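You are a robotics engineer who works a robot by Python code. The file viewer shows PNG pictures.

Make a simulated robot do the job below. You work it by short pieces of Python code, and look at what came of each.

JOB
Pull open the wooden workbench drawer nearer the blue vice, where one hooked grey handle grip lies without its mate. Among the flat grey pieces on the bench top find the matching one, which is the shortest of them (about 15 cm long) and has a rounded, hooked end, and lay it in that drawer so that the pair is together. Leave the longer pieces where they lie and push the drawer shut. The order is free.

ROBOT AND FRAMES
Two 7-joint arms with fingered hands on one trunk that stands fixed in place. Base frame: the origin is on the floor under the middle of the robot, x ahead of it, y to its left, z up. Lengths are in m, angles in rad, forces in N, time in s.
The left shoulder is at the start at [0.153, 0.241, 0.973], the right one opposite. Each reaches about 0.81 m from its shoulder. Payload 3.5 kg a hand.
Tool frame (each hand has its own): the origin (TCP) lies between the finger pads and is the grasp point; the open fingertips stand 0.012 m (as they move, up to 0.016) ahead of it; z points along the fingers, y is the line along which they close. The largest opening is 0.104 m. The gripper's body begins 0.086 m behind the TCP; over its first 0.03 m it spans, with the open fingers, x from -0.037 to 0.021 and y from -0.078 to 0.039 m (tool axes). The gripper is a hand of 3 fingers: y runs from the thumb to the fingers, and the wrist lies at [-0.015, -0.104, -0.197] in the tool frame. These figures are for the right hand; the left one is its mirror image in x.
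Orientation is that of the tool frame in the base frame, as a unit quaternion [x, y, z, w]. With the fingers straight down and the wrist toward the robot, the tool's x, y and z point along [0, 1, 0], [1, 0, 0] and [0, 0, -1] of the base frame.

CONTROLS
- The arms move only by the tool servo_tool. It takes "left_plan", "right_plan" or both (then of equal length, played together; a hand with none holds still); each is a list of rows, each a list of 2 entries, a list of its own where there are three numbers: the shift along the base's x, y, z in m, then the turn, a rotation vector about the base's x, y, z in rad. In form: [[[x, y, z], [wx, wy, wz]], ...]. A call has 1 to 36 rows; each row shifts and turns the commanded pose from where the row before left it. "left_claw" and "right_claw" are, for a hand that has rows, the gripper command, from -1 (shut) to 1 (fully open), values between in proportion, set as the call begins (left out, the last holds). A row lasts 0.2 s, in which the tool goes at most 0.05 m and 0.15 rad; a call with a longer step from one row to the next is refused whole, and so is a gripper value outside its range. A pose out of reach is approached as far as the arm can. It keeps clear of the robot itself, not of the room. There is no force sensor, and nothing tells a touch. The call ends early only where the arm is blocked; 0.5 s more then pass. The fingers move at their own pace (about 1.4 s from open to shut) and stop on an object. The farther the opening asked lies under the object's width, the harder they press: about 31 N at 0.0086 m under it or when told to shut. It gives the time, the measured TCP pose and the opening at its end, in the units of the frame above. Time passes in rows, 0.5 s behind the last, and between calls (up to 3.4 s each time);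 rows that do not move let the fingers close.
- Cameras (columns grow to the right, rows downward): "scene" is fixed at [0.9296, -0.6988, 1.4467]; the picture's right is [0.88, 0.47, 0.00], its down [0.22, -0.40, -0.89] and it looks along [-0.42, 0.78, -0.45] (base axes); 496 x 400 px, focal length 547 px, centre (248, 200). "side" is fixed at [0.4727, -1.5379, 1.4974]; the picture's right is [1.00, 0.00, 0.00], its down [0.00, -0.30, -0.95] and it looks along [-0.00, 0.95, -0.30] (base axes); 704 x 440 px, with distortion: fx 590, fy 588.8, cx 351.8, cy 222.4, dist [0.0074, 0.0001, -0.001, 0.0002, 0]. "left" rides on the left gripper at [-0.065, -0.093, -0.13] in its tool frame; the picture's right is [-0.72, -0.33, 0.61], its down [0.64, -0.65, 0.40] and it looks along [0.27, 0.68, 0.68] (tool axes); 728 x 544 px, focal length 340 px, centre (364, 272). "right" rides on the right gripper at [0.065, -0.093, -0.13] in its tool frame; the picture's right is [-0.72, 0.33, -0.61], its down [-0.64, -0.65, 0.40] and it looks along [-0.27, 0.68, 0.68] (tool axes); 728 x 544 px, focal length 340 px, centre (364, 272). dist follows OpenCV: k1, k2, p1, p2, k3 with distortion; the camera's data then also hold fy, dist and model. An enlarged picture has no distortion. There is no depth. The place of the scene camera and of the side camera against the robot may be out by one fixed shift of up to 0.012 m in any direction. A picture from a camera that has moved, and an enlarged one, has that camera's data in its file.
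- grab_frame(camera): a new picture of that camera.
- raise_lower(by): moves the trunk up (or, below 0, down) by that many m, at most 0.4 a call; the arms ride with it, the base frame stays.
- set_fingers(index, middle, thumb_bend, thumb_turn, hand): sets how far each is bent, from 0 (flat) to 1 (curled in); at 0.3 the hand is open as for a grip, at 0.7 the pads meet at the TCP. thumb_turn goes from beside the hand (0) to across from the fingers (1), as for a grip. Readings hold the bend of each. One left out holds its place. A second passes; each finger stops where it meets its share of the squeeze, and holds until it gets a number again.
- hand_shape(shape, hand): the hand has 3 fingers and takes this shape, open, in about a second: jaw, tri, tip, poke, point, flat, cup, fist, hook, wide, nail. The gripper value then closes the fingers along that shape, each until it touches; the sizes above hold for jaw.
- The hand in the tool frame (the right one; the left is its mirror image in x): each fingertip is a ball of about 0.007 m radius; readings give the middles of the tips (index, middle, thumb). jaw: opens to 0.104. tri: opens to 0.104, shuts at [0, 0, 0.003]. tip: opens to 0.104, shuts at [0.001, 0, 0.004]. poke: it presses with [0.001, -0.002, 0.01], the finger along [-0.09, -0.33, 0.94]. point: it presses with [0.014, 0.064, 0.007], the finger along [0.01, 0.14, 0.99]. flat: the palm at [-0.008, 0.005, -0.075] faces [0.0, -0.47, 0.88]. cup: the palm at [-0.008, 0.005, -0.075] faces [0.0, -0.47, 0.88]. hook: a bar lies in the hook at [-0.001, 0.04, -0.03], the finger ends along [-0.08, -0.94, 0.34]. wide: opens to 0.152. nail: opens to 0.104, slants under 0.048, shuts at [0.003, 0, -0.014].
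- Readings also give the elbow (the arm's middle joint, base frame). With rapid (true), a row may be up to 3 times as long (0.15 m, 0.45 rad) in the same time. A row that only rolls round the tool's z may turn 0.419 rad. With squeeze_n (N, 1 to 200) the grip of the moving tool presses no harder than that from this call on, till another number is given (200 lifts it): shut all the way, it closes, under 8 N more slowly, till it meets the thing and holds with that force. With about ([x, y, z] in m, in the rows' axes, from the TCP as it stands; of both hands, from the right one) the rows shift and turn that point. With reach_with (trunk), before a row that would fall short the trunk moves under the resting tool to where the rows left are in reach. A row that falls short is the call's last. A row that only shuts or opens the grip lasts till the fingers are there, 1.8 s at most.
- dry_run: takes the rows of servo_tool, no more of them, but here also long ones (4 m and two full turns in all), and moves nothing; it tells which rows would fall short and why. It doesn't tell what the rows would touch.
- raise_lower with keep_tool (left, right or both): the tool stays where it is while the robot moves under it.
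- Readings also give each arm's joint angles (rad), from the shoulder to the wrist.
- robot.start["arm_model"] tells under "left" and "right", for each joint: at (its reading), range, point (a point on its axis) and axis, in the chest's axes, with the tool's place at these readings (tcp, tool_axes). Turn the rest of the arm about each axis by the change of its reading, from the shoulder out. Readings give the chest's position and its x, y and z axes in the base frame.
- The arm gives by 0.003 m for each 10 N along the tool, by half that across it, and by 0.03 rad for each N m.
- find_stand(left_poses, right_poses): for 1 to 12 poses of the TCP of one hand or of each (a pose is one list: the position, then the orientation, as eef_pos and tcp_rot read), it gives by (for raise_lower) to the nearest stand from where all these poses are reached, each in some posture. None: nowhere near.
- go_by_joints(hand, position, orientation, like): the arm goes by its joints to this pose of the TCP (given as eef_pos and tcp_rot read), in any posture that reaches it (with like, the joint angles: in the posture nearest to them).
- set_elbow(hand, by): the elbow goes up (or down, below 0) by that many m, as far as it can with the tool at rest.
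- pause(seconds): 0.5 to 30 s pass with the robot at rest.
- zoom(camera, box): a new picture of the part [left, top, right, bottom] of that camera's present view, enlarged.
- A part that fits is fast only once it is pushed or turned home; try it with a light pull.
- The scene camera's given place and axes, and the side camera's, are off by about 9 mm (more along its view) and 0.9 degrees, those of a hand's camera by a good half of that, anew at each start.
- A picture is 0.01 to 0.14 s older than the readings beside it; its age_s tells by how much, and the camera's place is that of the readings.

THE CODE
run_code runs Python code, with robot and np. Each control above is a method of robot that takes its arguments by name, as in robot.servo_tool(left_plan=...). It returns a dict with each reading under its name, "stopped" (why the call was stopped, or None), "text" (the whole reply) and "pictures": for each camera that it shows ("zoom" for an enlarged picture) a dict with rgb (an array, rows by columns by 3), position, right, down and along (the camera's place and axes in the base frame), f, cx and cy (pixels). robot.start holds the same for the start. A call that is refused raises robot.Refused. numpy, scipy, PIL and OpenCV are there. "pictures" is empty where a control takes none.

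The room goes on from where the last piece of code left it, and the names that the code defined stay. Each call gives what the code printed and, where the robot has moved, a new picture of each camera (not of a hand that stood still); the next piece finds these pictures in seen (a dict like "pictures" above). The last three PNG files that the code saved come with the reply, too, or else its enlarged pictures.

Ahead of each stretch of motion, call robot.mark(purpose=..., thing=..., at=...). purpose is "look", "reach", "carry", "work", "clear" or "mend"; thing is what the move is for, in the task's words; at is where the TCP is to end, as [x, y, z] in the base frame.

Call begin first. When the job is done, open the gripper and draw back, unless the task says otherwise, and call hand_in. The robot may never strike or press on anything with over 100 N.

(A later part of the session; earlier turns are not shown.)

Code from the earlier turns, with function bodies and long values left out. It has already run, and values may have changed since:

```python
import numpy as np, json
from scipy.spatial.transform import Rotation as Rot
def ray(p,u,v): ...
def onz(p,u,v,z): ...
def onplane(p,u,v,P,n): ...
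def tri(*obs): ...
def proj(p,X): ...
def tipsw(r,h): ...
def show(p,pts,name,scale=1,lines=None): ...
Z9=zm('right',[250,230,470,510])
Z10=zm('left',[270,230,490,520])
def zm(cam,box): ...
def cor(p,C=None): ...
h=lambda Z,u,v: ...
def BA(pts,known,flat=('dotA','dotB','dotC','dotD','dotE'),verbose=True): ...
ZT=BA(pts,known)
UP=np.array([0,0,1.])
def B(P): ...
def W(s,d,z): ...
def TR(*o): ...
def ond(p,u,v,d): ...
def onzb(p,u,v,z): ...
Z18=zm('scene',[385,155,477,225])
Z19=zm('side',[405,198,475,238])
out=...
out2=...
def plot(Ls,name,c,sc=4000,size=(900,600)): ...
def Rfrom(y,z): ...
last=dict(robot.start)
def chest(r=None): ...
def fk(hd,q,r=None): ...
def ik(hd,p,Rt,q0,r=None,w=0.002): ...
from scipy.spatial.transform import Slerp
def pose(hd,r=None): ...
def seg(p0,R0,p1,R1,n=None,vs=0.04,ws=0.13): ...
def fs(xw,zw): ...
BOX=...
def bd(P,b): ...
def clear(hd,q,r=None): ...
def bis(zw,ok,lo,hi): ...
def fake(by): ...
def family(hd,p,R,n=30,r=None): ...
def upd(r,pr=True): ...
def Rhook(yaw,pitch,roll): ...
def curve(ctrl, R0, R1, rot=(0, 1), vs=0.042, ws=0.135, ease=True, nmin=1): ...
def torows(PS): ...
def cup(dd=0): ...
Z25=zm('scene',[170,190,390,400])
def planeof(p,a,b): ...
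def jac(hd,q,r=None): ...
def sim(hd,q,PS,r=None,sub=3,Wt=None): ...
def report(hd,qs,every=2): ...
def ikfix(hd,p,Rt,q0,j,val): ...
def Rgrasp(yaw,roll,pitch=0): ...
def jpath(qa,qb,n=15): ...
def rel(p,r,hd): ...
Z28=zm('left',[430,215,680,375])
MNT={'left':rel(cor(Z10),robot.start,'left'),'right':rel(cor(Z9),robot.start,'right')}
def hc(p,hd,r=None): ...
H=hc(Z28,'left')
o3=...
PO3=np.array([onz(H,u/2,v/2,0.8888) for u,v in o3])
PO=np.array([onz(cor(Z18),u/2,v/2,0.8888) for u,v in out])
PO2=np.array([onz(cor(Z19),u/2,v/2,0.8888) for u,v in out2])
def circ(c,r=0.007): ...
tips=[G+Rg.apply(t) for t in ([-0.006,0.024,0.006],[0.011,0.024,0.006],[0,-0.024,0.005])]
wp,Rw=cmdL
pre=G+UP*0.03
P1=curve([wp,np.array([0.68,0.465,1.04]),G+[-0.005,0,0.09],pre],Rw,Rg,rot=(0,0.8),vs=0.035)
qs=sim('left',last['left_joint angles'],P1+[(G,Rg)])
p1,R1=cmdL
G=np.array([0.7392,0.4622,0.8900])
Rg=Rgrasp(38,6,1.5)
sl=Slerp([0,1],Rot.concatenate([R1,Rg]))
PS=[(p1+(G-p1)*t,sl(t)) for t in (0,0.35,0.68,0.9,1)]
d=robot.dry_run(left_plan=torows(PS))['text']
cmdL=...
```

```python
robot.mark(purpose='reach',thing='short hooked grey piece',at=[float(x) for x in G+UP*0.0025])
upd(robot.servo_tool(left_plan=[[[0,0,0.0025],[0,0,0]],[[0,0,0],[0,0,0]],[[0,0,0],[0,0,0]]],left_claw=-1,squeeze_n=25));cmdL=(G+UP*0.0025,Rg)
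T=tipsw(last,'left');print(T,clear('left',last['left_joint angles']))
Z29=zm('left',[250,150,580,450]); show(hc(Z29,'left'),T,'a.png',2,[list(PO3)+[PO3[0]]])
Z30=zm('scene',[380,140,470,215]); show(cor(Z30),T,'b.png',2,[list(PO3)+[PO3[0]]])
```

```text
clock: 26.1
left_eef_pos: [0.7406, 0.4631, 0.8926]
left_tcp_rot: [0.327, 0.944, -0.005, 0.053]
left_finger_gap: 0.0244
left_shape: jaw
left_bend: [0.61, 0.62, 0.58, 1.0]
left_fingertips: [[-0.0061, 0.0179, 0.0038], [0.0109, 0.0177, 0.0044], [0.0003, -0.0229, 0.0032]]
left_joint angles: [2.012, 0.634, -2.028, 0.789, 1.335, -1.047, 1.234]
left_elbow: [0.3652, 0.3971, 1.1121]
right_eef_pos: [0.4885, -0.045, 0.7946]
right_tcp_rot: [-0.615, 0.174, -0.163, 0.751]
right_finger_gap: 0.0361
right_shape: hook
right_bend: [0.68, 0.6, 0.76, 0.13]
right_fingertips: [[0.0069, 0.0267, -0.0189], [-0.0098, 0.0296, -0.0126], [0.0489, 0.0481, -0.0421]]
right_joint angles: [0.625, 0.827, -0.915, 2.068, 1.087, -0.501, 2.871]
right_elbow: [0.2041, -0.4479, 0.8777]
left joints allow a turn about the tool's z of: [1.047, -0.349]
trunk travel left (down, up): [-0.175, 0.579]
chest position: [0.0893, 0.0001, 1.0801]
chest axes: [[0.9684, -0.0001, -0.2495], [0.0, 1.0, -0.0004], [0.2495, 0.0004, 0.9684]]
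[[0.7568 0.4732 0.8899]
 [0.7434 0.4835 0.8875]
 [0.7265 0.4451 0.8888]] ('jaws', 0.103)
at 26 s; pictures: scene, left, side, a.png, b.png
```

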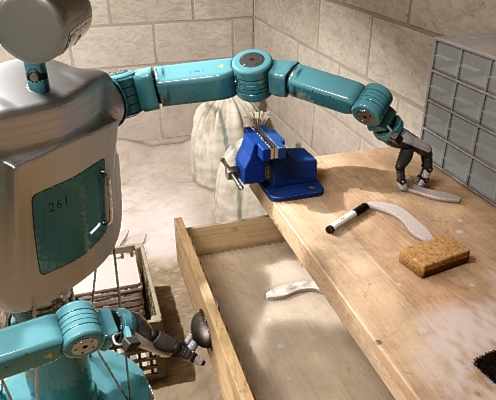

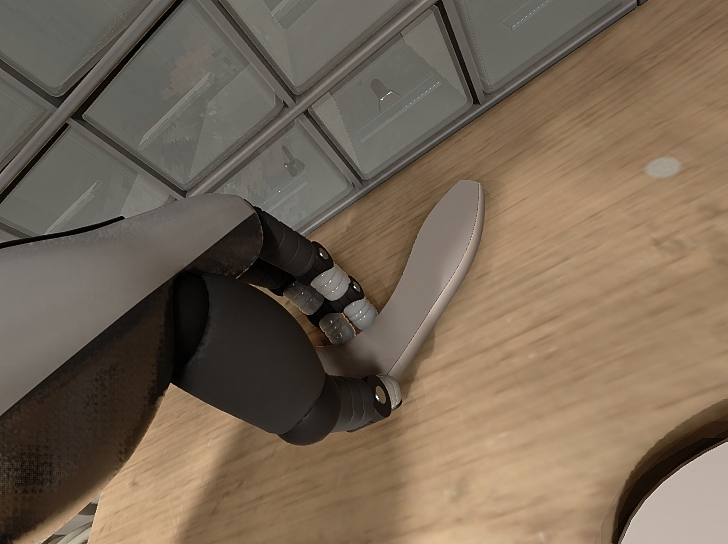

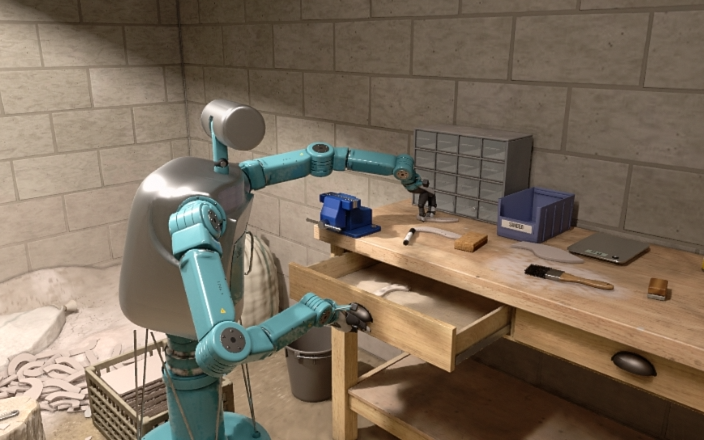

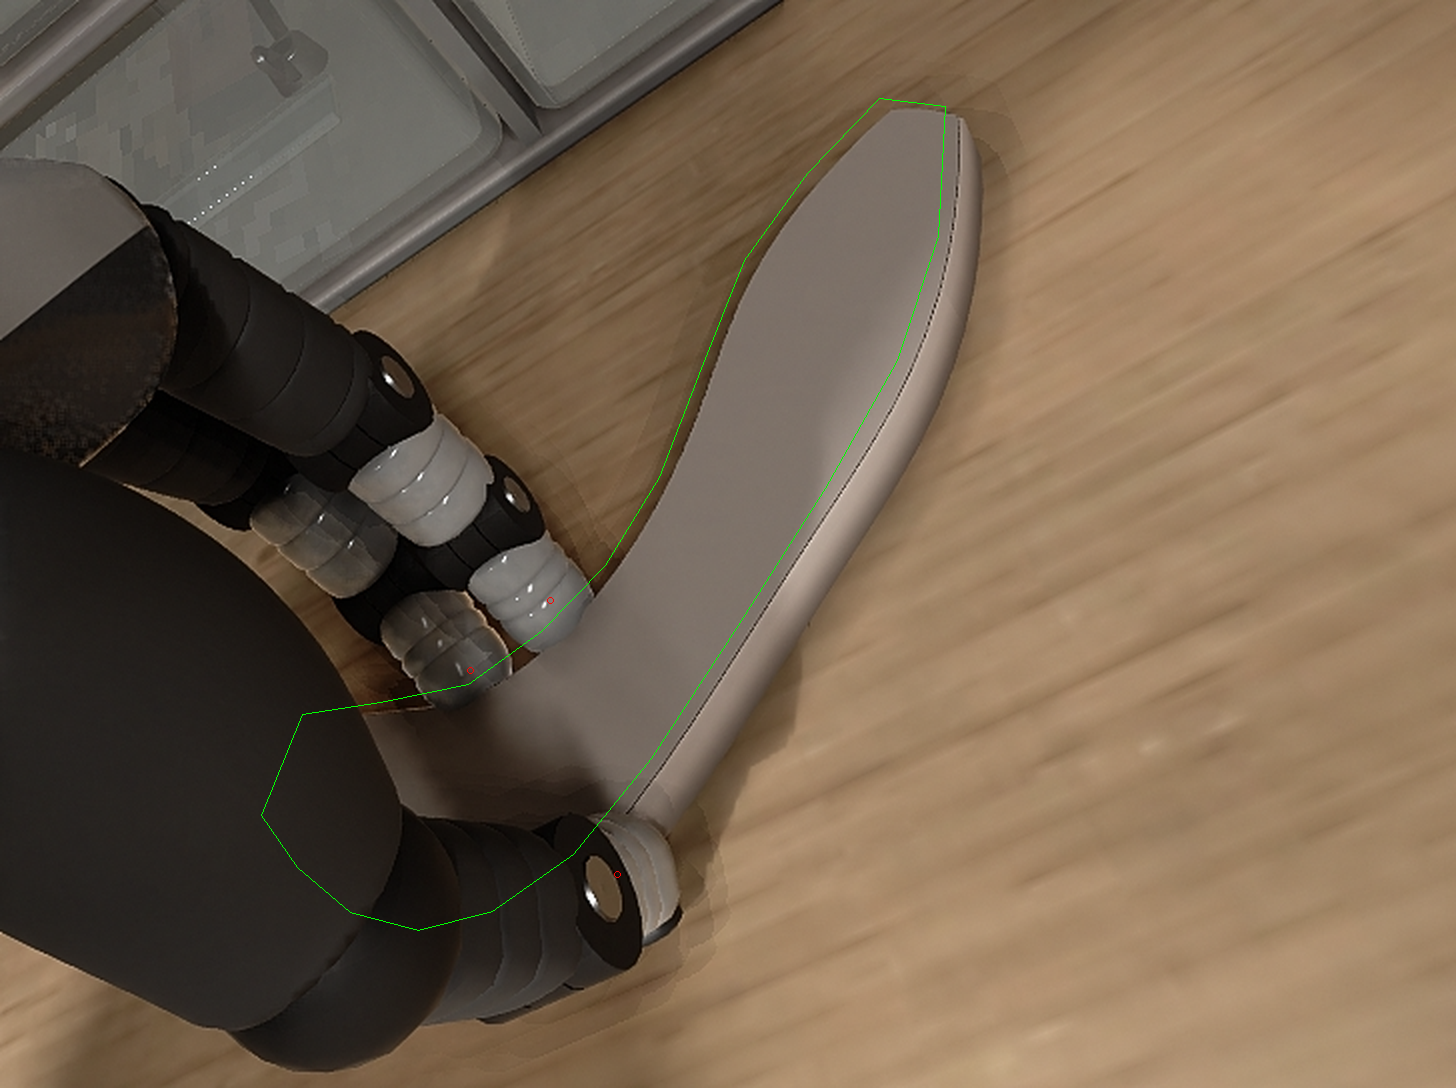

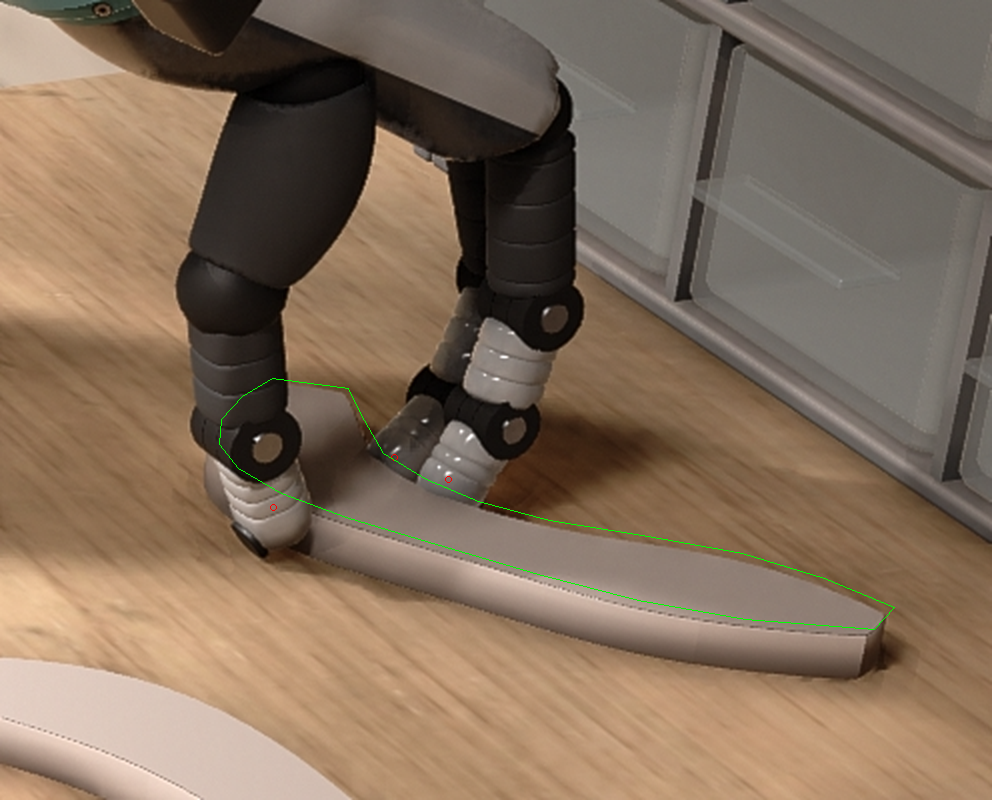

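```python
p1,R1=cmdL
Pg,Rgm=pose('left')
PL=Rgm.inv().apply(PO3+np.array([-0.002,-0.003,0])-Pg)   # top outline in the tool frame
offs=np.cumsum([[0,0,0],[0,0,0.005],[-0.001,0,0.008],[-0.003,-0.001,0.012],[-0.006,-0.002,0.014],[-0.005,-0.002,0.008]],axis=0)
PS=[(p1+o,R1) for o in offs]
robot.mark(purpose='carry',thing='short hooked grey piece',at=[float(x) for x in W(0.355,0.455,0.734)])
upd(robot.servo_tool(left_plan=torows(PS)));cmdL=PS[-1]
def held():
    P,R=pose('left');X=P+R.apply(PL);return [list(X)+[X[0]]]
T=tipsw(last,'left')
Z29=zm('left',[250,150,580,450]); show(hc(Z29,'left'),T,'a.png',1,held())
Z30=zm('side',[395,180,475,235]); show(cor(Z30),T,'b.png',2,held())
```

```text
clock: 27.7
left_eef_pos: [0.725, 0.4572, 0.9397]
left_tcp_rot: [0.327, 0.944, -0.005, 0.052]
left_finger_gap: 0.0216
left_shape: jaw
left_bend: [0.62, 0.62, 0.58, 1.0]
left_fingertips: [[-0.005, 0.0181, 0.0036], [0.0094, 0.0184, 0.0045], [0.0003, -0.0229, 0.0032]]
left_joint angles: [2.157, 0.688, -2.073, 0.935, 1.351, -1.134, 1.265]
left_elbow: [0.3501, 0.413, 1.1437]
right_eef_pos: [0.4885, -0.0449, 0.7943]
right_tcp_rot: [-0.615, 0.174, -0.162, 0.752]
right_finger_gap: 0.0357
right_shape: hook
right_bend: [0.69, 0.6, 0.76, 0.13]
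right_fingertips: [[0.0078, 0.0275, -0.0188], [-0.01, 0.0305, -0.0137], [0.0489, 0.0481, -0.0421]]
right_joint angles: [0.625, 0.829, -0.909, 2.077, 1.08, -0.508, 2.882]
right_elbow: [0.2065, -0.4465, 0.8741]
left joints allow a turn about the tool's z of: [1.222, -0.524]
trunk travel left (down, up): [-0.175, 0.579]
chest position: [0.091, 0.0006, 1.078]
chest axes: [[0.9677, -0.0001, -0.2521], [0.0, 1.0, -0.0002], [0.2521, 0.0002, 0.9677]]
at 28 s; pictures: scene, left, side, a.png, b.png
```

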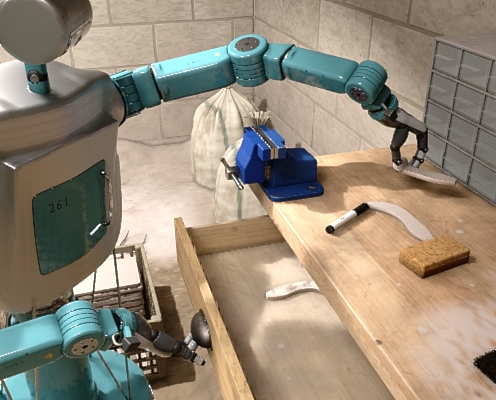

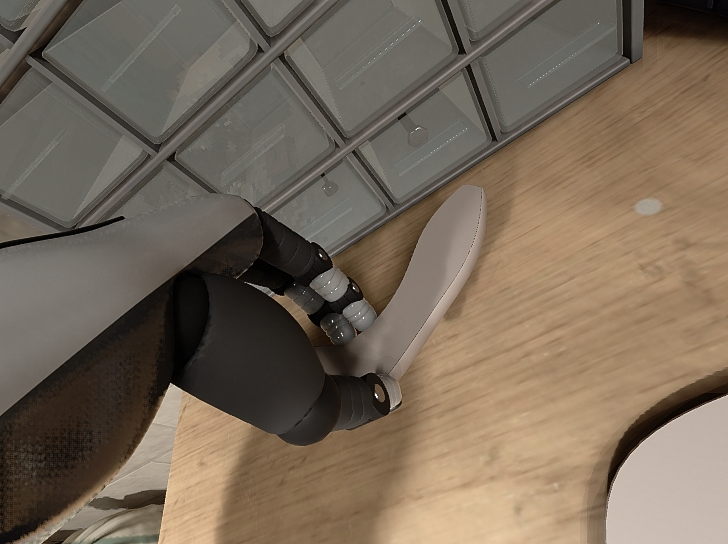

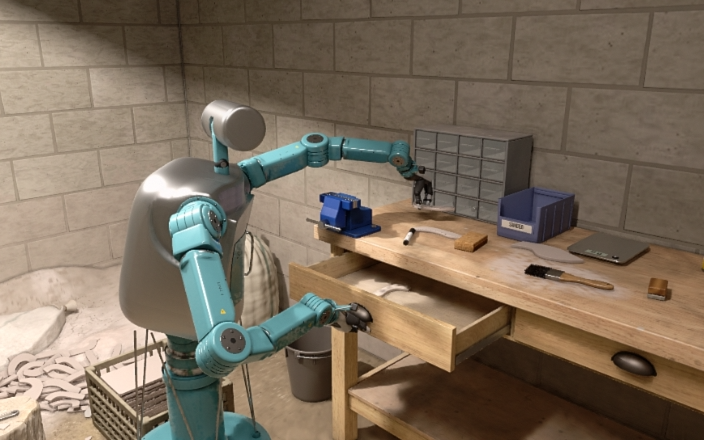

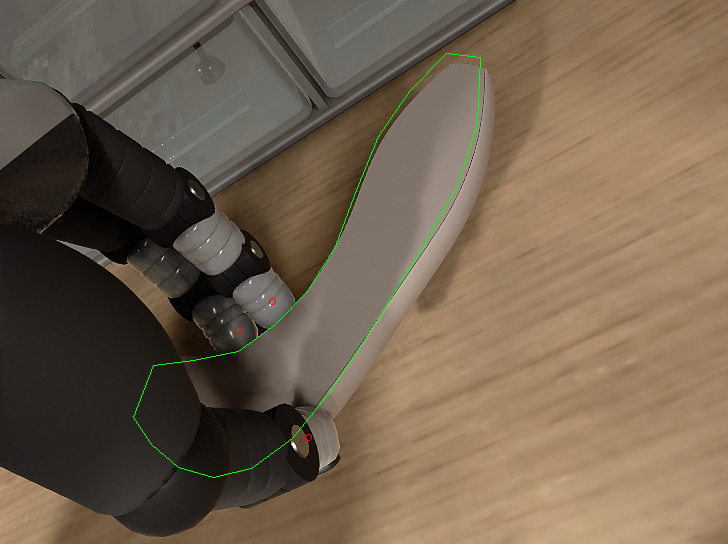

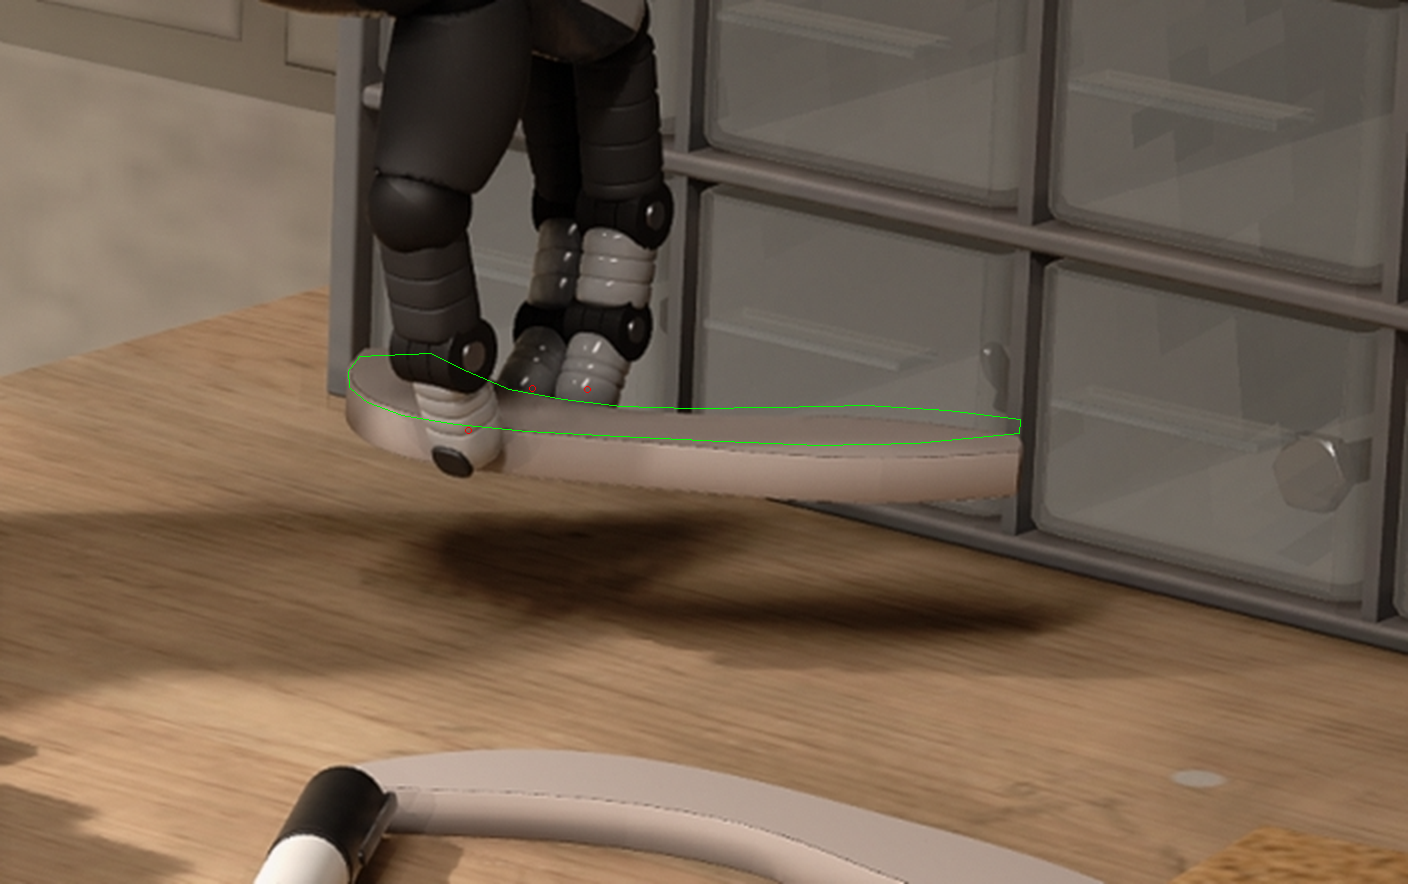

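```python
BOX.update({'dfront':((0.067,0.3235,0.707),(0.69,0.343,0.826))})
hpG=np.array([[0,0.052,-0.04],[0,0.045,-0.01],[0,-0.04,-0.02],[0,-0.05,-0.05],[-0.024,0.04,-0.09],[0.028,0.04,-0.09],[-0.024,-0.056,-0.09],[0.028,-0.056,-0.09],[-0.024,-0.078,-0.116],[0.037,-0.078,-0.116],[0,0.03,-0.116],[-0.08,-0.105,-0.115],[-0.05,-0.108,-0.115],[0.015,-0.15,-0.18]])
def hclear(p,R,P):
    ds={k:min(bd(X,b) for X in p+R.apply(P)) for k,b in BOX.items()};k=min(ds,key=ds.get);return k,round(float(ds[k]),3)
p1,R1=cmdL
for yaw,s_ in [(38,0.36),(28,0.355),(20,0.35)]:
    RL=Rgrasp(yaw,6,1.5);L=W(s_,0.455,0.7335);Hh=W(s_,0.425,0.87)
    P2=curve([p1,W(0.27,0.72,0.99),W(s_,0.43,1.0),Hh],R1,RL,vs=0.035)
    P3=curve([Hh,W(s_,0.425,0.80),W(s_,0.455,0.79),L],RL,RL,vs=0.022)
    PS=P2+P3[1:]
    qs=sim('left',last['left_joint angles'],PS)
    print(yaw,s_,len(P2),len(P3))
    for i in list(range(0,len(P2)-4,3))+list(range(len(P2)-4,len(PS))): print(i,B(PS[i][0]).round(3),qs[i].round(2),clear('left',qs[i]),hclear(*PS[i],hpG),hclear(*PS[i],PL+[0,0,0.01]))
    if yaw==28:
        mate=np.array([[0.276,0.475],[0.2585,0.52],[0.261,0.58],[0.272,0.611],[0.317,0.618],[0.322,0.602],[0.29,0.576],[0.284,0.56],[0.289,0.518],[0.287,0.475]])
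        plot([mate,[B(x) for x in L+RL.apply(PL)],[(0.067,0.343),(0.69,0.343),(0.69,0.532),(0.067,0.532)]],'a.png',(0.37,0.48),sc=1900)
```

```text
38 0.36 17 9
0 [0.189 0.835 0.94 ] [ 2.16  0.69 -2.07  0.94  1.35 -1.13  1.26] ('jaws', 0.136) ('top', 0.072) ('top', 0.047)
3 [0.231 0.763 0.961] [ 2.26  0.67 -2.08  1.22  1.31 -1.29  1.52] ('jaws', 0.154) ('top', 0.094) ('top', 0.069)
6 [0.272 0.672 0.973] [ 2.33  0.58 -2.06  1.46  1.32 -1.44  1.78] ('jaws', 0.166) ('top', 0.105) ('top', 0.08)
9 [0.309 0.578 0.971] [ 2.35  0.44 -2.01  1.6   1.38 -1.55  2.02] ('jaws', 0.174) ('top', 0.104) ('top', 0.079)
12 [0.341 0.486 0.948] [ 2.31  0.24 -1.96  1.65  1.44 -1.63  2.26] ('jaws', 0.181) ('top', 0.081) ('top', 0.056)
13 [0.35  0.458 0.932] [ 2.29  0.17 -1.96  1.66  1.44 -1.64  2.34] ('jaws', 0.18) ('top', 0.07) ('top', 0.039)
14 [0.357 0.436 0.908] [ 2.24  0.11 -1.97  1.66  1.43 -1.63  2.42] ('jaws', 0.174) ('top', 0.065) ('top', 0.029)
15 [0.36  0.427 0.883] [ 2.2   0.07 -1.99  1.65  1.41 -1.61  2.47] ('jaws', 0.162) ('top', 0.063) ('top', 0.035)
16 [0.36  0.425 0.87 ] [ 2.18  0.06 -2.01  1.65  1.39 -1.6   2.49] ('jaws', 0.156) ('top', 0.063) ('top', 0.036)
17 [0.36  0.425 0.858] [ 2.15  0.06 -2.02  1.65  1.37 -1.59  2.5 ] ('jaws', 0.149) ('top', 0.06) ('top', 0.036)
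18 [0.36  0.428 0.837] [ 2.12  0.05 -2.05  1.64  1.34 -1.56  2.52] ('jaws', 0.137) ('dfront', 0.053) ('top', 0.034)
19 [0.36  0.433 0.817] [ 2.08  0.05 -2.08  1.62  1.31 -1.54  2.53] ('jaws', 0.125) ('top', 0.049) ('top', 0.039)
20 [0.36  0.44  0.797] [ 2.04  0.05 -2.11  1.6   1.27 -1.51  2.54] ('jaws', 0.112) ('top', 0.042) ('top', 0.051)
21 [0.36  0.447 0.778] [ 2.    0.04 -2.14  1.57  1.24 -1.48  2.54] ('jaws', 0.1) ('top', 0.036) ('top', 0.067)
22 [0.36  0.453 0.758] [ 1.96  0.04 -2.17  1.54  1.21 -1.45  2.54] ('jaws', 0.088) ('top', 0.04) ('top', 0.086)
23 [0.36  0.455 0.742] [ 1.93  0.03 -2.19  1.51  1.19 -1.43  2.55] ('jaws', 0.08) ('dfront', 0.033) ('dfront', 0.089)
24 [0.36  0.455 0.734] [ 1.91  0.02 -2.2   1.49  1.17 -1.42  2.56] ('jaws', 0.077) ('dfront', 0.025) ('dfront', 0.089)
28 0.355 17 9
0 [0.189 0.835 0.94 ] [ 2.16  0.69 -2.07  0.94  1.35 -1.13  1.26] ('jaws', 0.136) ('top', 0.072) ('top', 0.047)
3 [0.231 0.763 0.961] [ 2.26  0.66 -2.09  1.21  1.31 -1.3   1.55] ('jaws', 0.154) ('top', 0.094) ('top', 0.069)
6 [0.271 0.672 0.973] [ 2.33  0.56 -2.06  1.44  1.33 -1.47  1.83] ('jaws', 0.166) ('top', 0.105) ('top', 0.08)
9 [0.306 0.578 0.971] [ 2.34  0.41 -2.01  1.57  1.41 -1.6   2.09] ('jaws', 0.174) ('top', 0.104) ('top', 0.079)
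12 [0.337 0.486 0.948] [ 2.3   0.21 -1.96  1.61  1.48 -1.69  2.35] ('jaws', 0.182) ('top', 0.081) ('top', 0.056)
13 [0.346 0.458 0.932] [ 2.27  0.14 -1.96  1.6   1.5  -1.7   2.44] ('jaws', 0.181) ('top', 0.071) ('top', 0.039)
14 [0.352 0.436 0.908] [ 2.23  0.07 -1.97  1.59  1.5  -1.7   2.52] ('jaws', 0.175) ('top', 0.066) ('top', 0.02)
15 [0.355 0.427 0.883] [ 2.19  0.03 -1.99  1.58  1.48 -1.69  2.57] ('jaws', 0.164) ('top', 0.065) ('top', 0.022)
16 [0.355 0.425 0.87 ] [ 2.16  0.02 -2.    1.58  1.47 -1.68  2.6 ] ('jaws', 0.157) ('top', 0.065) ('top', 0.023)
17 [0.355 0.425 0.858] [ 2.14  0.02 -2.02  1.57  1.45 -1.66  2.61] ('jaws', 0.15) ('top', 0.062) ('top', 0.023)
18 [0.355 0.428 0.837] [ 2.1   0.01 -2.05  1.56  1.42 -1.64  2.63] ('jaws', 0.138) ('dfront', 0.054) ('top', 0.021)
19 [0.355 0.433 0.817] [ 2.06  0.01 -2.07  1.55  1.39 -1.61  2.63] ('jaws', 0.127) ('dfront', 0.051) ('top', 0.031)
20 [0.355 0.44  0.797] [ 2.03  0.01 -2.1   1.52  1.36 -1.58  2.64] ('jaws', 0.115) ('top', 0.045) ('top', 0.047)
21 [0.355 0.447 0.778] [ 1.99  0.   -2.13  1.49  1.33 -1.55  2.63] ('jaws', 0.103) ('top', 0.039) ('top', 0.065)
22 [0.355 0.453 0.758] [ 1.95 -0.   -2.16  1.46  1.3  -1.52  2.63] ('jaws', 0.093) ('top', 0.039) ('dfront', 0.085)
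23 [0.355 0.455 0.742] [ 1.91 -0.01 -2.18  1.43  1.28 -1.49  2.64] ('jaws', 0.085) ('dfront', 0.032) ('dfront', 0.087)
24 [0.355 0.455 0.734] [ 1.89 -0.02 -2.19  1.42  1.27 -1.48  2.64] ('jaws', 0.082) ('dfront', 0.026) ('dfront', 0.087)
20 0.35 17 9
0 [0.189 0.835 0.94 ] [ 2.16  0.69 -2.07  0.94  1.35 -1.13  1.26] ('jaws', 0.136) ('top', 0.072) ('top', 0.047)
3 [0.23  0.763 0.961] [ 2.26  0.65 -2.09  1.2   1.31 -1.31  1.57] ('jaws', 0.153) ('top', 0.094) ('top', 0.069)
6 [0.269 0.672 0.973] [ 2.32  0.55 -2.07  1.42  1.34 -1.5   1.86] ('jaws', 0.165) ('top', 0.105) ('top', 0.08)
9 [0.304 0.578 0.971] [ 2.34  0.39 -2.01  1.54  1.43 -1.64  2.14] ('jaws', 0.174) ('top', 0.104) ('top', 0.079)
12 [0.333 0.486 0.948] [ 2.3   0.19 -1.96  1.57  1.52 -1.74  2.42] ('jaws', 0.182) ('top', 0.081) ('top', 0.056)
13 [0.341 0.458 0.932] [ 2.27  0.11 -1.96  1.56  1.54 -1.75  2.51] ('jaws', 0.181) ('top', 0.072) ('top', 0.039)
14 [0.347 0.436 0.908] [ 2.22  0.05 -1.96  1.54  1.55 -1.76  2.6 ] ('jaws', 0.175) ('top', 0.068) ('top', 0.016)
15 [0.35  0.427 0.883] [ 2.17  0.01 -1.98  1.52  1.54 -1.74  2.66] ('jaws', 0.164) ('top', 0.067) ('top', 0.013)
16 [0.35  0.425 0.87 ] [ 2.15 -0.   -2.    1.52  1.53 -1.73  2.68] ('jaws', 0.157) ('top', 0.067) ('top', 0.014)
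17 [0.35  0.425 0.858] [ 2.12 -0.01 -2.01  1.51  1.52 -1.72  2.69] ('jaws', 0.15) ('top', 0.065) ('top', 0.014)
18 [0.35  0.428 0.837] [ 2.09 -0.02 -2.04  1.5   1.49 -1.69  2.71] ('jaws', 0.139) ('dfront', 0.056) ('top', 0.013)
19 [0.35  0.433 0.817] [ 2.05 -0.02 -2.07  1.49  1.46 -1.66  2.71] ('jaws', 0.127) ('dfront', 0.053) ('top', 0.028)
20 [0.35  0.44  0.797] [ 2.01 -0.02 -2.1   1.46  1.43 -1.63  2.71] ('jaws', 0.116) ('top', 0.048) ('top', 0.046)
21 [0.35  0.447 0.778] [ 1.97 -0.02 -2.12  1.43  1.4  -1.6   2.71] ('jaws', 0.105) ('top', 0.042) ('top', 0.065)
22 [0.35  0.453 0.758] [ 1.93 -0.03 -2.15  1.4   1.38 -1.57  2.71] ('jaws', 0.094) ('top', 0.039) ('dfront', 0.082)
23 [0.35  0.455 0.742] [ 1.9  -0.04 -2.17  1.37  1.36 -1.54  2.71] ('jaws', 0.087) ('dfront', 0.031) ('dfront', 0.084)
24 [0.35  0.455 0.734] [ 1.88 -0.04 -2.18  1.35  1.35 -1.53  2.71] ('jaws', 0.084) ('dfront', 0.025) ('dfront', 0.084)
at 28 s; pictures: a.png
```

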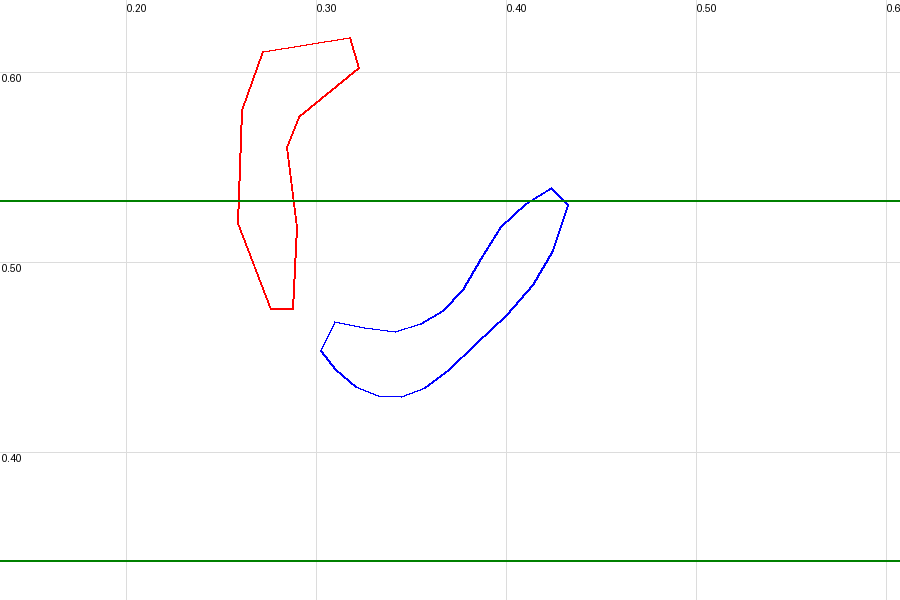

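```python
RL=Rgrasp(33,6,1.5);Hh=W(0.36,0.423,0.86)
P2=curve([p1,W(0.27,0.72,0.99),W(0.36,0.42,1.01),Hh],R1,RL,vs=0.035)
print([hclear(*P,PL+[0,0,0.013]) for P in P2[-7:]])
L=W(0.36,0.46,0.7335)
d=robot.dry_run(left_plan=torows(P2+[(L,RL)]))['text'];print(d)
if d.startswith('every'):
    robot.mark(purpose='carry',thing='short hooked grey piece',at=[float(x) for x in L])
    upd(robot.servo_tool(left_plan=torows(P2)));cmdL=P2[-1]
    T=tipsw(last,'left');print(clear('left',last['left_joint angles']))
    P3=curve([Hh,W(0.36,0.425,0.80),W(0.36,0.46,0.79),L],RL,RL,vs=0.022)
    report('left',sim('left',last['left_joint angles'],P3),3)
    Z30=zm('scene',[170,130,390,340]); show(cor(Z30),T,'a.png',2,held())
```

```text
[('top', 0.073), ('top', 0.064), ('top', 0.051), ('top', 0.032), ('top', 0.025), ('top', 0.031), ('top', 0.031)]
every row is in reach
left fingertips at the last pose, as now bent (base frame): [[0.594, 0.083, 0.731], [0.582, 0.091, 0.729], [0.568, 0.051, 0.73]]
clock: 31.4
left_eef_pos: [0.5538, 0.0445, 0.8598]
left_tcp_rot: [0.283, 0.958, -0.004, 0.055]
left_finger_gap: 0.0215
left_shape: jaw
left_bend: [0.67, 0.61, 0.59, 1.0]
left_fingertips: [[-0.0053, 0.0133, 0.0032], [0.0101, 0.0195, 0.0036], [-0.0003, -0.0211, 0.0032]]
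left_joint angles: [2.131, 0.037, -2.002, 1.606, 1.4, -1.641, 2.553]
left_elbow: [0.3981, 0.2267, 1.1545]
right_eef_pos: [0.4883, -0.0452, 0.7943]
right_tcp_rot: [-0.615, 0.174, -0.162, 0.752]
right_finger_gap: 0.0361
right_shape: hook
right_bend: [0.68, 0.6, 0.76, 0.13]
right_fingertips: [[0.0078, 0.0275, -0.0188], [-0.01, 0.0305, -0.0137], [0.0489, 0.0481, -0.0421]]
right_joint angles: [0.625, 0.829, -0.911, 2.073, 1.082, -0.506, 2.878]
right_elbow: [0.2065, -0.4465, 0.8741]
left joints allow a turn about the tool's z of: [1.92, -0.873]
trunk travel left (down, up): [-0.175, 0.579]
chest position: [0.0897, 0.0006, 1.079]
chest axes: [[0.968, -0.0001, -0.2511], [0.0, 1.0, -0.0004], [0.2511, 0.0004, 0.968]]
('jaws', 0.148)
0 [ 2.13  0.04 -2.    1.61  1.4  -1.64  2.55] [0.401 0.226 1.154] ('jaws', 0.148)
3 [ 2.04  0.02 -2.07  1.56  1.33 -1.57  2.57] [0.407 0.223 1.125] ('jaws', 0.119)
6 [ 1.93  0.02 -2.15  1.47  1.24 -1.48  2.56] [0.411 0.225 1.091] ('jaws', 0.086)
8 [ 1.88  0.01 -2.18  1.43  1.21 -1.45  2.57] [0.411 0.221 1.076] ('jaws', 0.077)
at 31 s; pictures: scene, left, side, a.png
```

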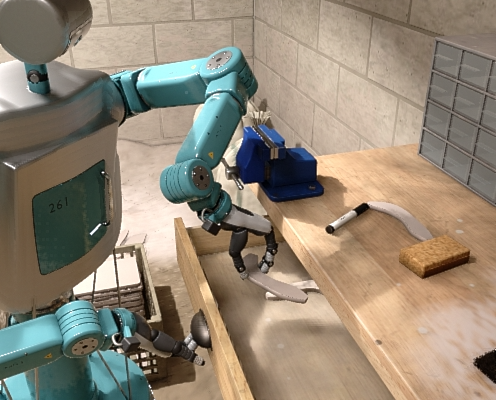

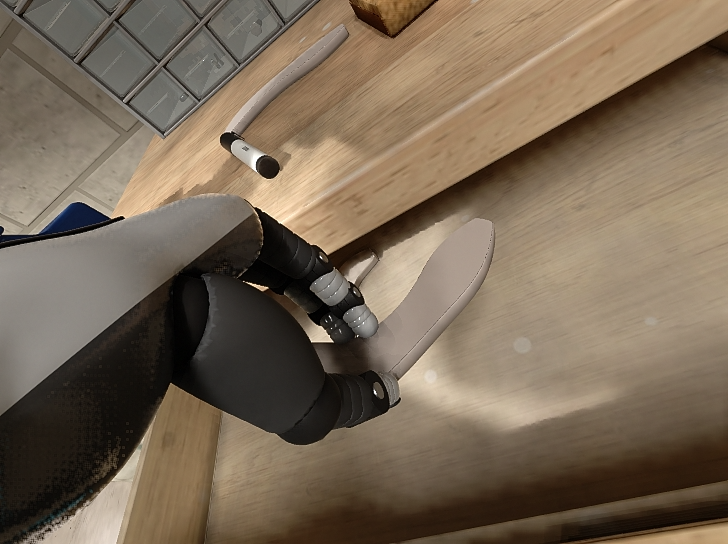

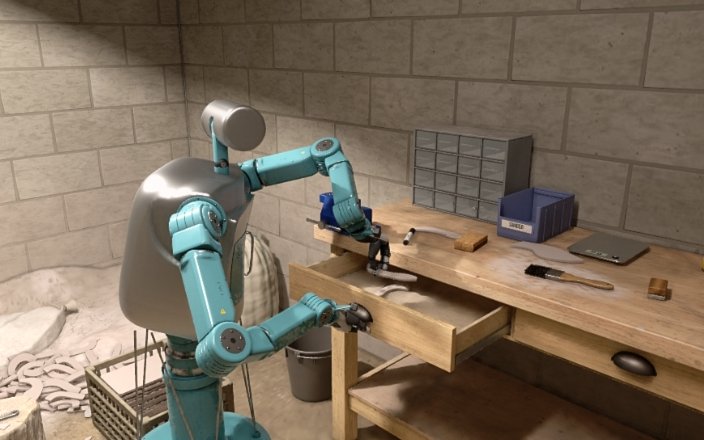

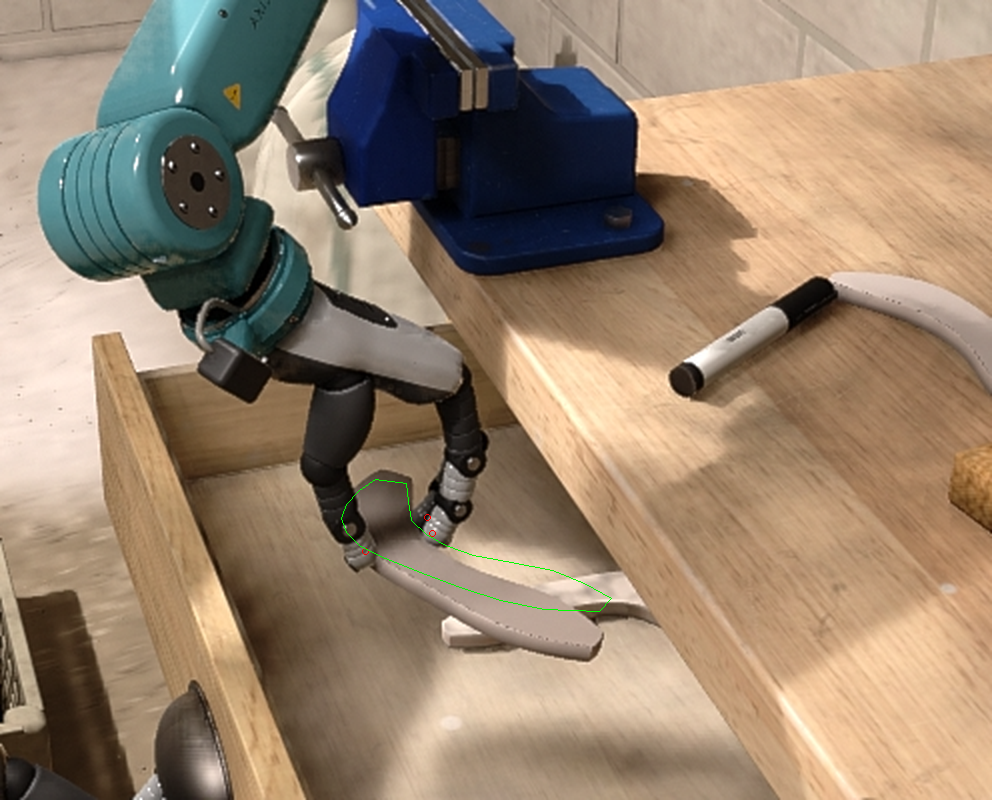

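```python
Z31=zm('left',[280,190,540,430]); H=hc(Z31,'left'); show(H,T,'a.png',2,held())
Z32=zm('side',[350,240,440,300]); show(cor(Z32),T,'b.png',2,held())
Z33=zm('scene',[225,230,325,320]); show(cor(Z33),T,'c.png',2,held())
```

```text
at 31 s; pictures: a.png, b.png, c.png
```

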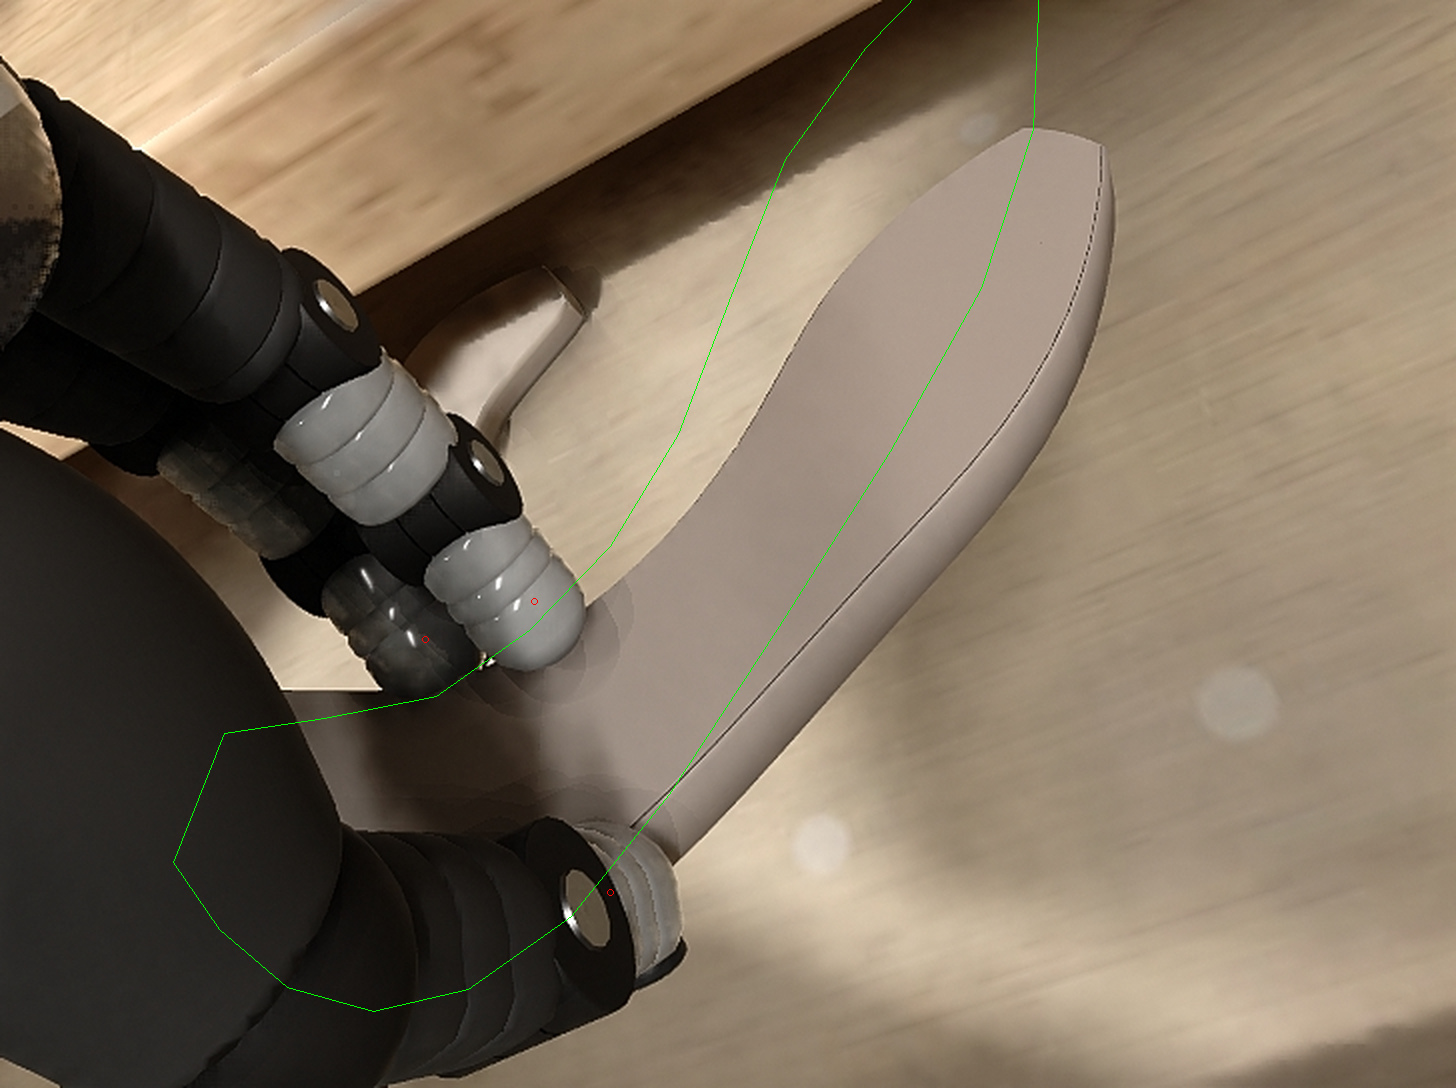

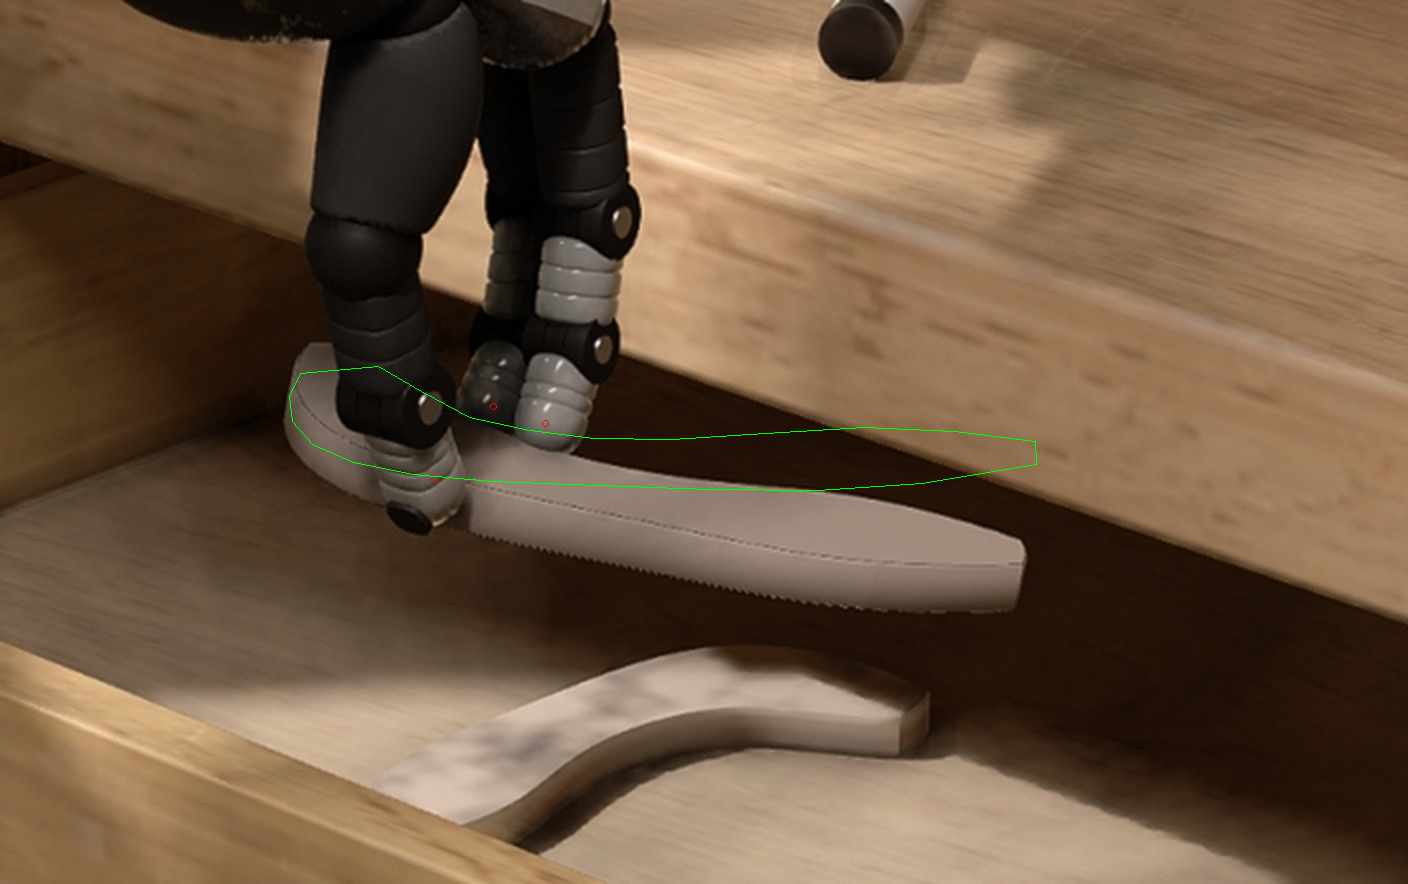

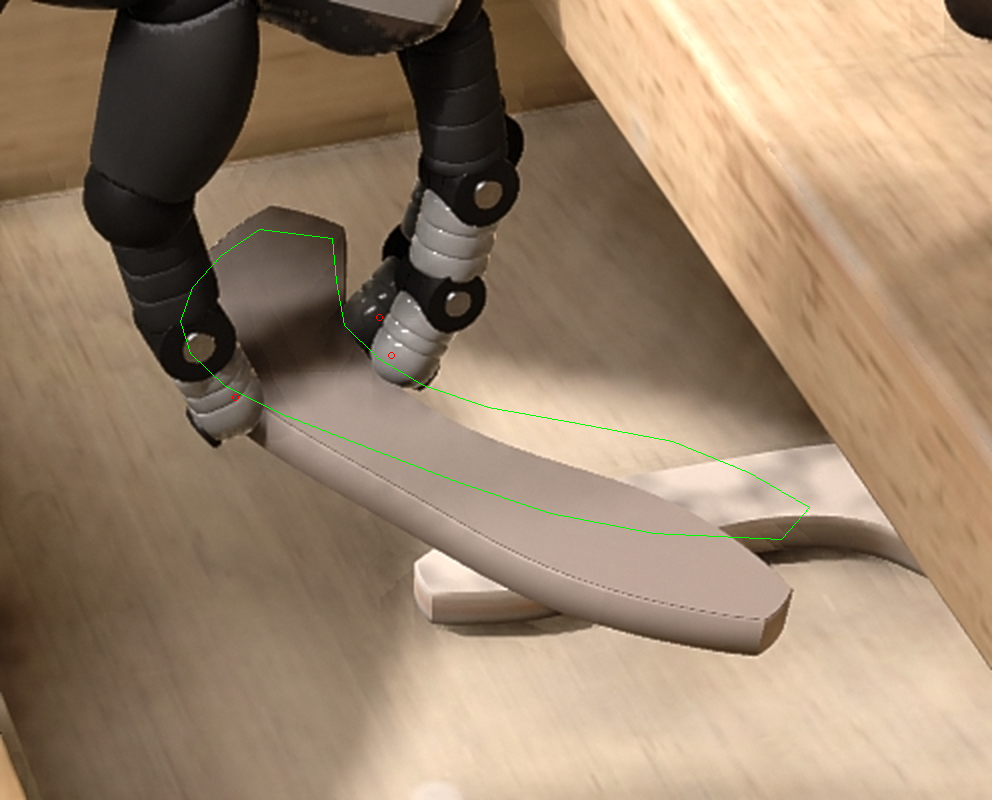

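```python
for a,b in [((822,845),(454,494)),((1238,704),(502,594))]:
    X,e=tri((H,a[0]/2,a[1]/2),(cor(Z25),b[0]/2,b[1]/2));print('floor',B(X),e)
tail,e=tri((H,1101/2,146/2),(cor(Z32),1022/2,564/2),(cor(Z33),765/2,619/2));print('tail top',B(tail),e)
hk,e=tri((cor(Z32),312/2,343/2),(cor(Z33),272/2,207/2));print('hook top',B(hk),e)
P,R=pose('left');print(B(P),[B(x) for x in T])
tl=R.inv().apply(tail-P);hl=R.inv().apply(hk-P)
for yaw,roll,s_ in [(33,6,0.365),(33,12,0.375),(28,14,0.38),(25,17,0.385)]:
    R2=Rgrasp(yaw,roll,1.5);L=W(s_,0.46,0.734)
    P3=curve([Hh,W(s_,0.425,0.80),W(s_,0.46,0.79),L],RL,R2,vs=0.022)
    qs=sim('left',last['left_joint angles'],P3)
    print(yaw,roll,s_,qs[-1].round(2),clear('left',qs[-1]),min(hclear(*p,hpG)[1] for p in P3),'tail',B(L+R2.apply(tl)),'hook',B(L+R2.apply(hl)),'tips z',(L+R2.apply(np.array(last['left_fingertips'])))[:,2])
```

```text
floor [0.3432 0.4565 0.7187] [0.0007, 0.0007]
floor [0.4214 0.4543 0.7191] [0.0007, 0.0007]
tail top [0.4413 0.4874 0.8336] [0.0052, 0.0027, 0.0026]
hook top [0.3078 0.4285 0.8617] [0.0002, 0.0002]
[0.3601 0.4231 0.8598] [array([0.3628, 0.4373, 0.8575]), array([0.3466, 0.4402, 0.8556]), array([0.3652, 0.4026, 0.8562])]
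33 6 0.365 [ 1.88 -0.   -2.17  1.4   1.21 -1.45  2.56] ('jaws', 0.078) 0.03 tail [0.446  0.5244 0.7076] hook [0.3127 0.4655 0.7361] tips z [0.7317 0.7299 0.7303]
33 12 0.375 [ 1.88  0.01 -2.19  1.45  1.13 -1.41  2.67] ('jaws', 0.076) 0.028 tail [0.4582 0.5248 0.7175] hook [0.3227 0.4655 0.7308] tips z [0.7323 0.7289 0.7304]
28 14 0.38 [ 1.87 -0.02 -2.18  1.4   1.15 -1.44  2.74] ('jaws', 0.079) 0.023 tail [0.4578 0.532  0.7208] hook [0.3276 0.4609 0.7291] tips z [0.7325 0.7286 0.7304]
25 17 0.385 [ 1.86 -0.04 -2.18  1.38  1.14 -1.45  2.82] ('jaws', 0.08) 0.018 tail [0.4594 0.5362 0.7258] hook [0.3329 0.4583 0.7265] tips z [0.7328 0.7281 0.7305]
at 31 s; pictures: none, as the robot has not moved
```

```python
R2=Rgrasp(29,14,1.5);L=W(0.375,0.459,0.7355)
P3=curve([Hh,W(0.372,0.427,0.80),W(0.375,0.459,0.79),L],RL,R2,rot=(0,0.8),vs=0.024)
d=robot.dry_run(left_plan=torows(P3))['text'];print(d,[hclear(*p,hpG) for p in P3])
if d.startswith('every'):
    robot.mark(purpose='carry',thing='short hooked grey piece',at=[float(x) for x in L])
    upd(robot.servo_tool(left_plan=torows(P3)));cmdL=P3[-1]
    T=tipsw(last,'left');print(clear('left',last['left_joint angles']),B(last['left_eef_pos']),[B(x) for x in T])
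    Z33=zm('scene',[235,265,345,355]); show(cor(Z33),T,'a.png',2)
    Z32=zm('side',[280,140,440,310]); show(cor(Z32),T,'b.png',2)
```

```text
every row is in reach
left fingertips at the last pose, as now bent (base frame): [[0.601, 0.068, 0.734], [0.591, 0.08, 0.73], [0.58, 0.04, 0.732]] [('top', 0.064), ('dfront', 0.057), ('dfront', 0.05), ('top', 0.046), ('top', 0.037), ('top', 0.04), ('dfront', 0.029), ('dfront', 0.023)]
clock: 33.3
left_eef_pos: [0.5905, 0.0568, 0.7427]
left_tcp_rot: [0.249, 0.96, -0.017, 0.126]
left_finger_gap: 0.0177
left_shape: jaw
left_bend: [0.66, 0.61, 0.59, 1.0]
left_fingertips: [[-0.0045, 0.0131, 0.0034], [0.0123, 0.0196, 0.0055], [0.0004, -0.0201, 0.0035]]
left_joint angles: [1.738, 0.075, -1.979, 1.44, 0.958, -1.588, 2.66]
left_elbow: [0.4117, 0.2368, 1.0389]
right_eef_pos: [0.4876, -0.0467, 0.7946]
right_tcp_rot: [-0.613, 0.173, -0.164, 0.753]
right_finger_gap: 0.0363
right_shape: hook
right_bend: [0.67, 0.6, 0.76, 0.13]
right_fingertips: [[0.0079, 0.0284, -0.0178], [-0.01, 0.0305, -0.0137], [0.0489, 0.0481, -0.0421]]
right_joint angles: [0.623, 0.826, -0.918, 2.059, 1.089, -0.494, 2.864]
right_elbow: [0.2061, -0.4448, 0.8748]
left joints allow a turn about the tool's z of: [6.283, -1.396]
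trunk travel left (down, up): [-0.175, 0.579]
chest position: [0.0863, -0.0011, 1.0818]
chest axes: [[0.9695, 0.0004, -0.2452], [0.0, 1.0, 0.0016], [0.2452, -0.0016, 0.9695]]
('jaws', 0.051) [0.3774 0.4577 0.7427] [array([0.3787, 0.4718, 0.7409]), array([0.3618, 0.4738, 0.7349]), array([0.3834, 0.4386, 0.7386])]
at 33 s; pictures: scene, left, side, a.png, b.png
```

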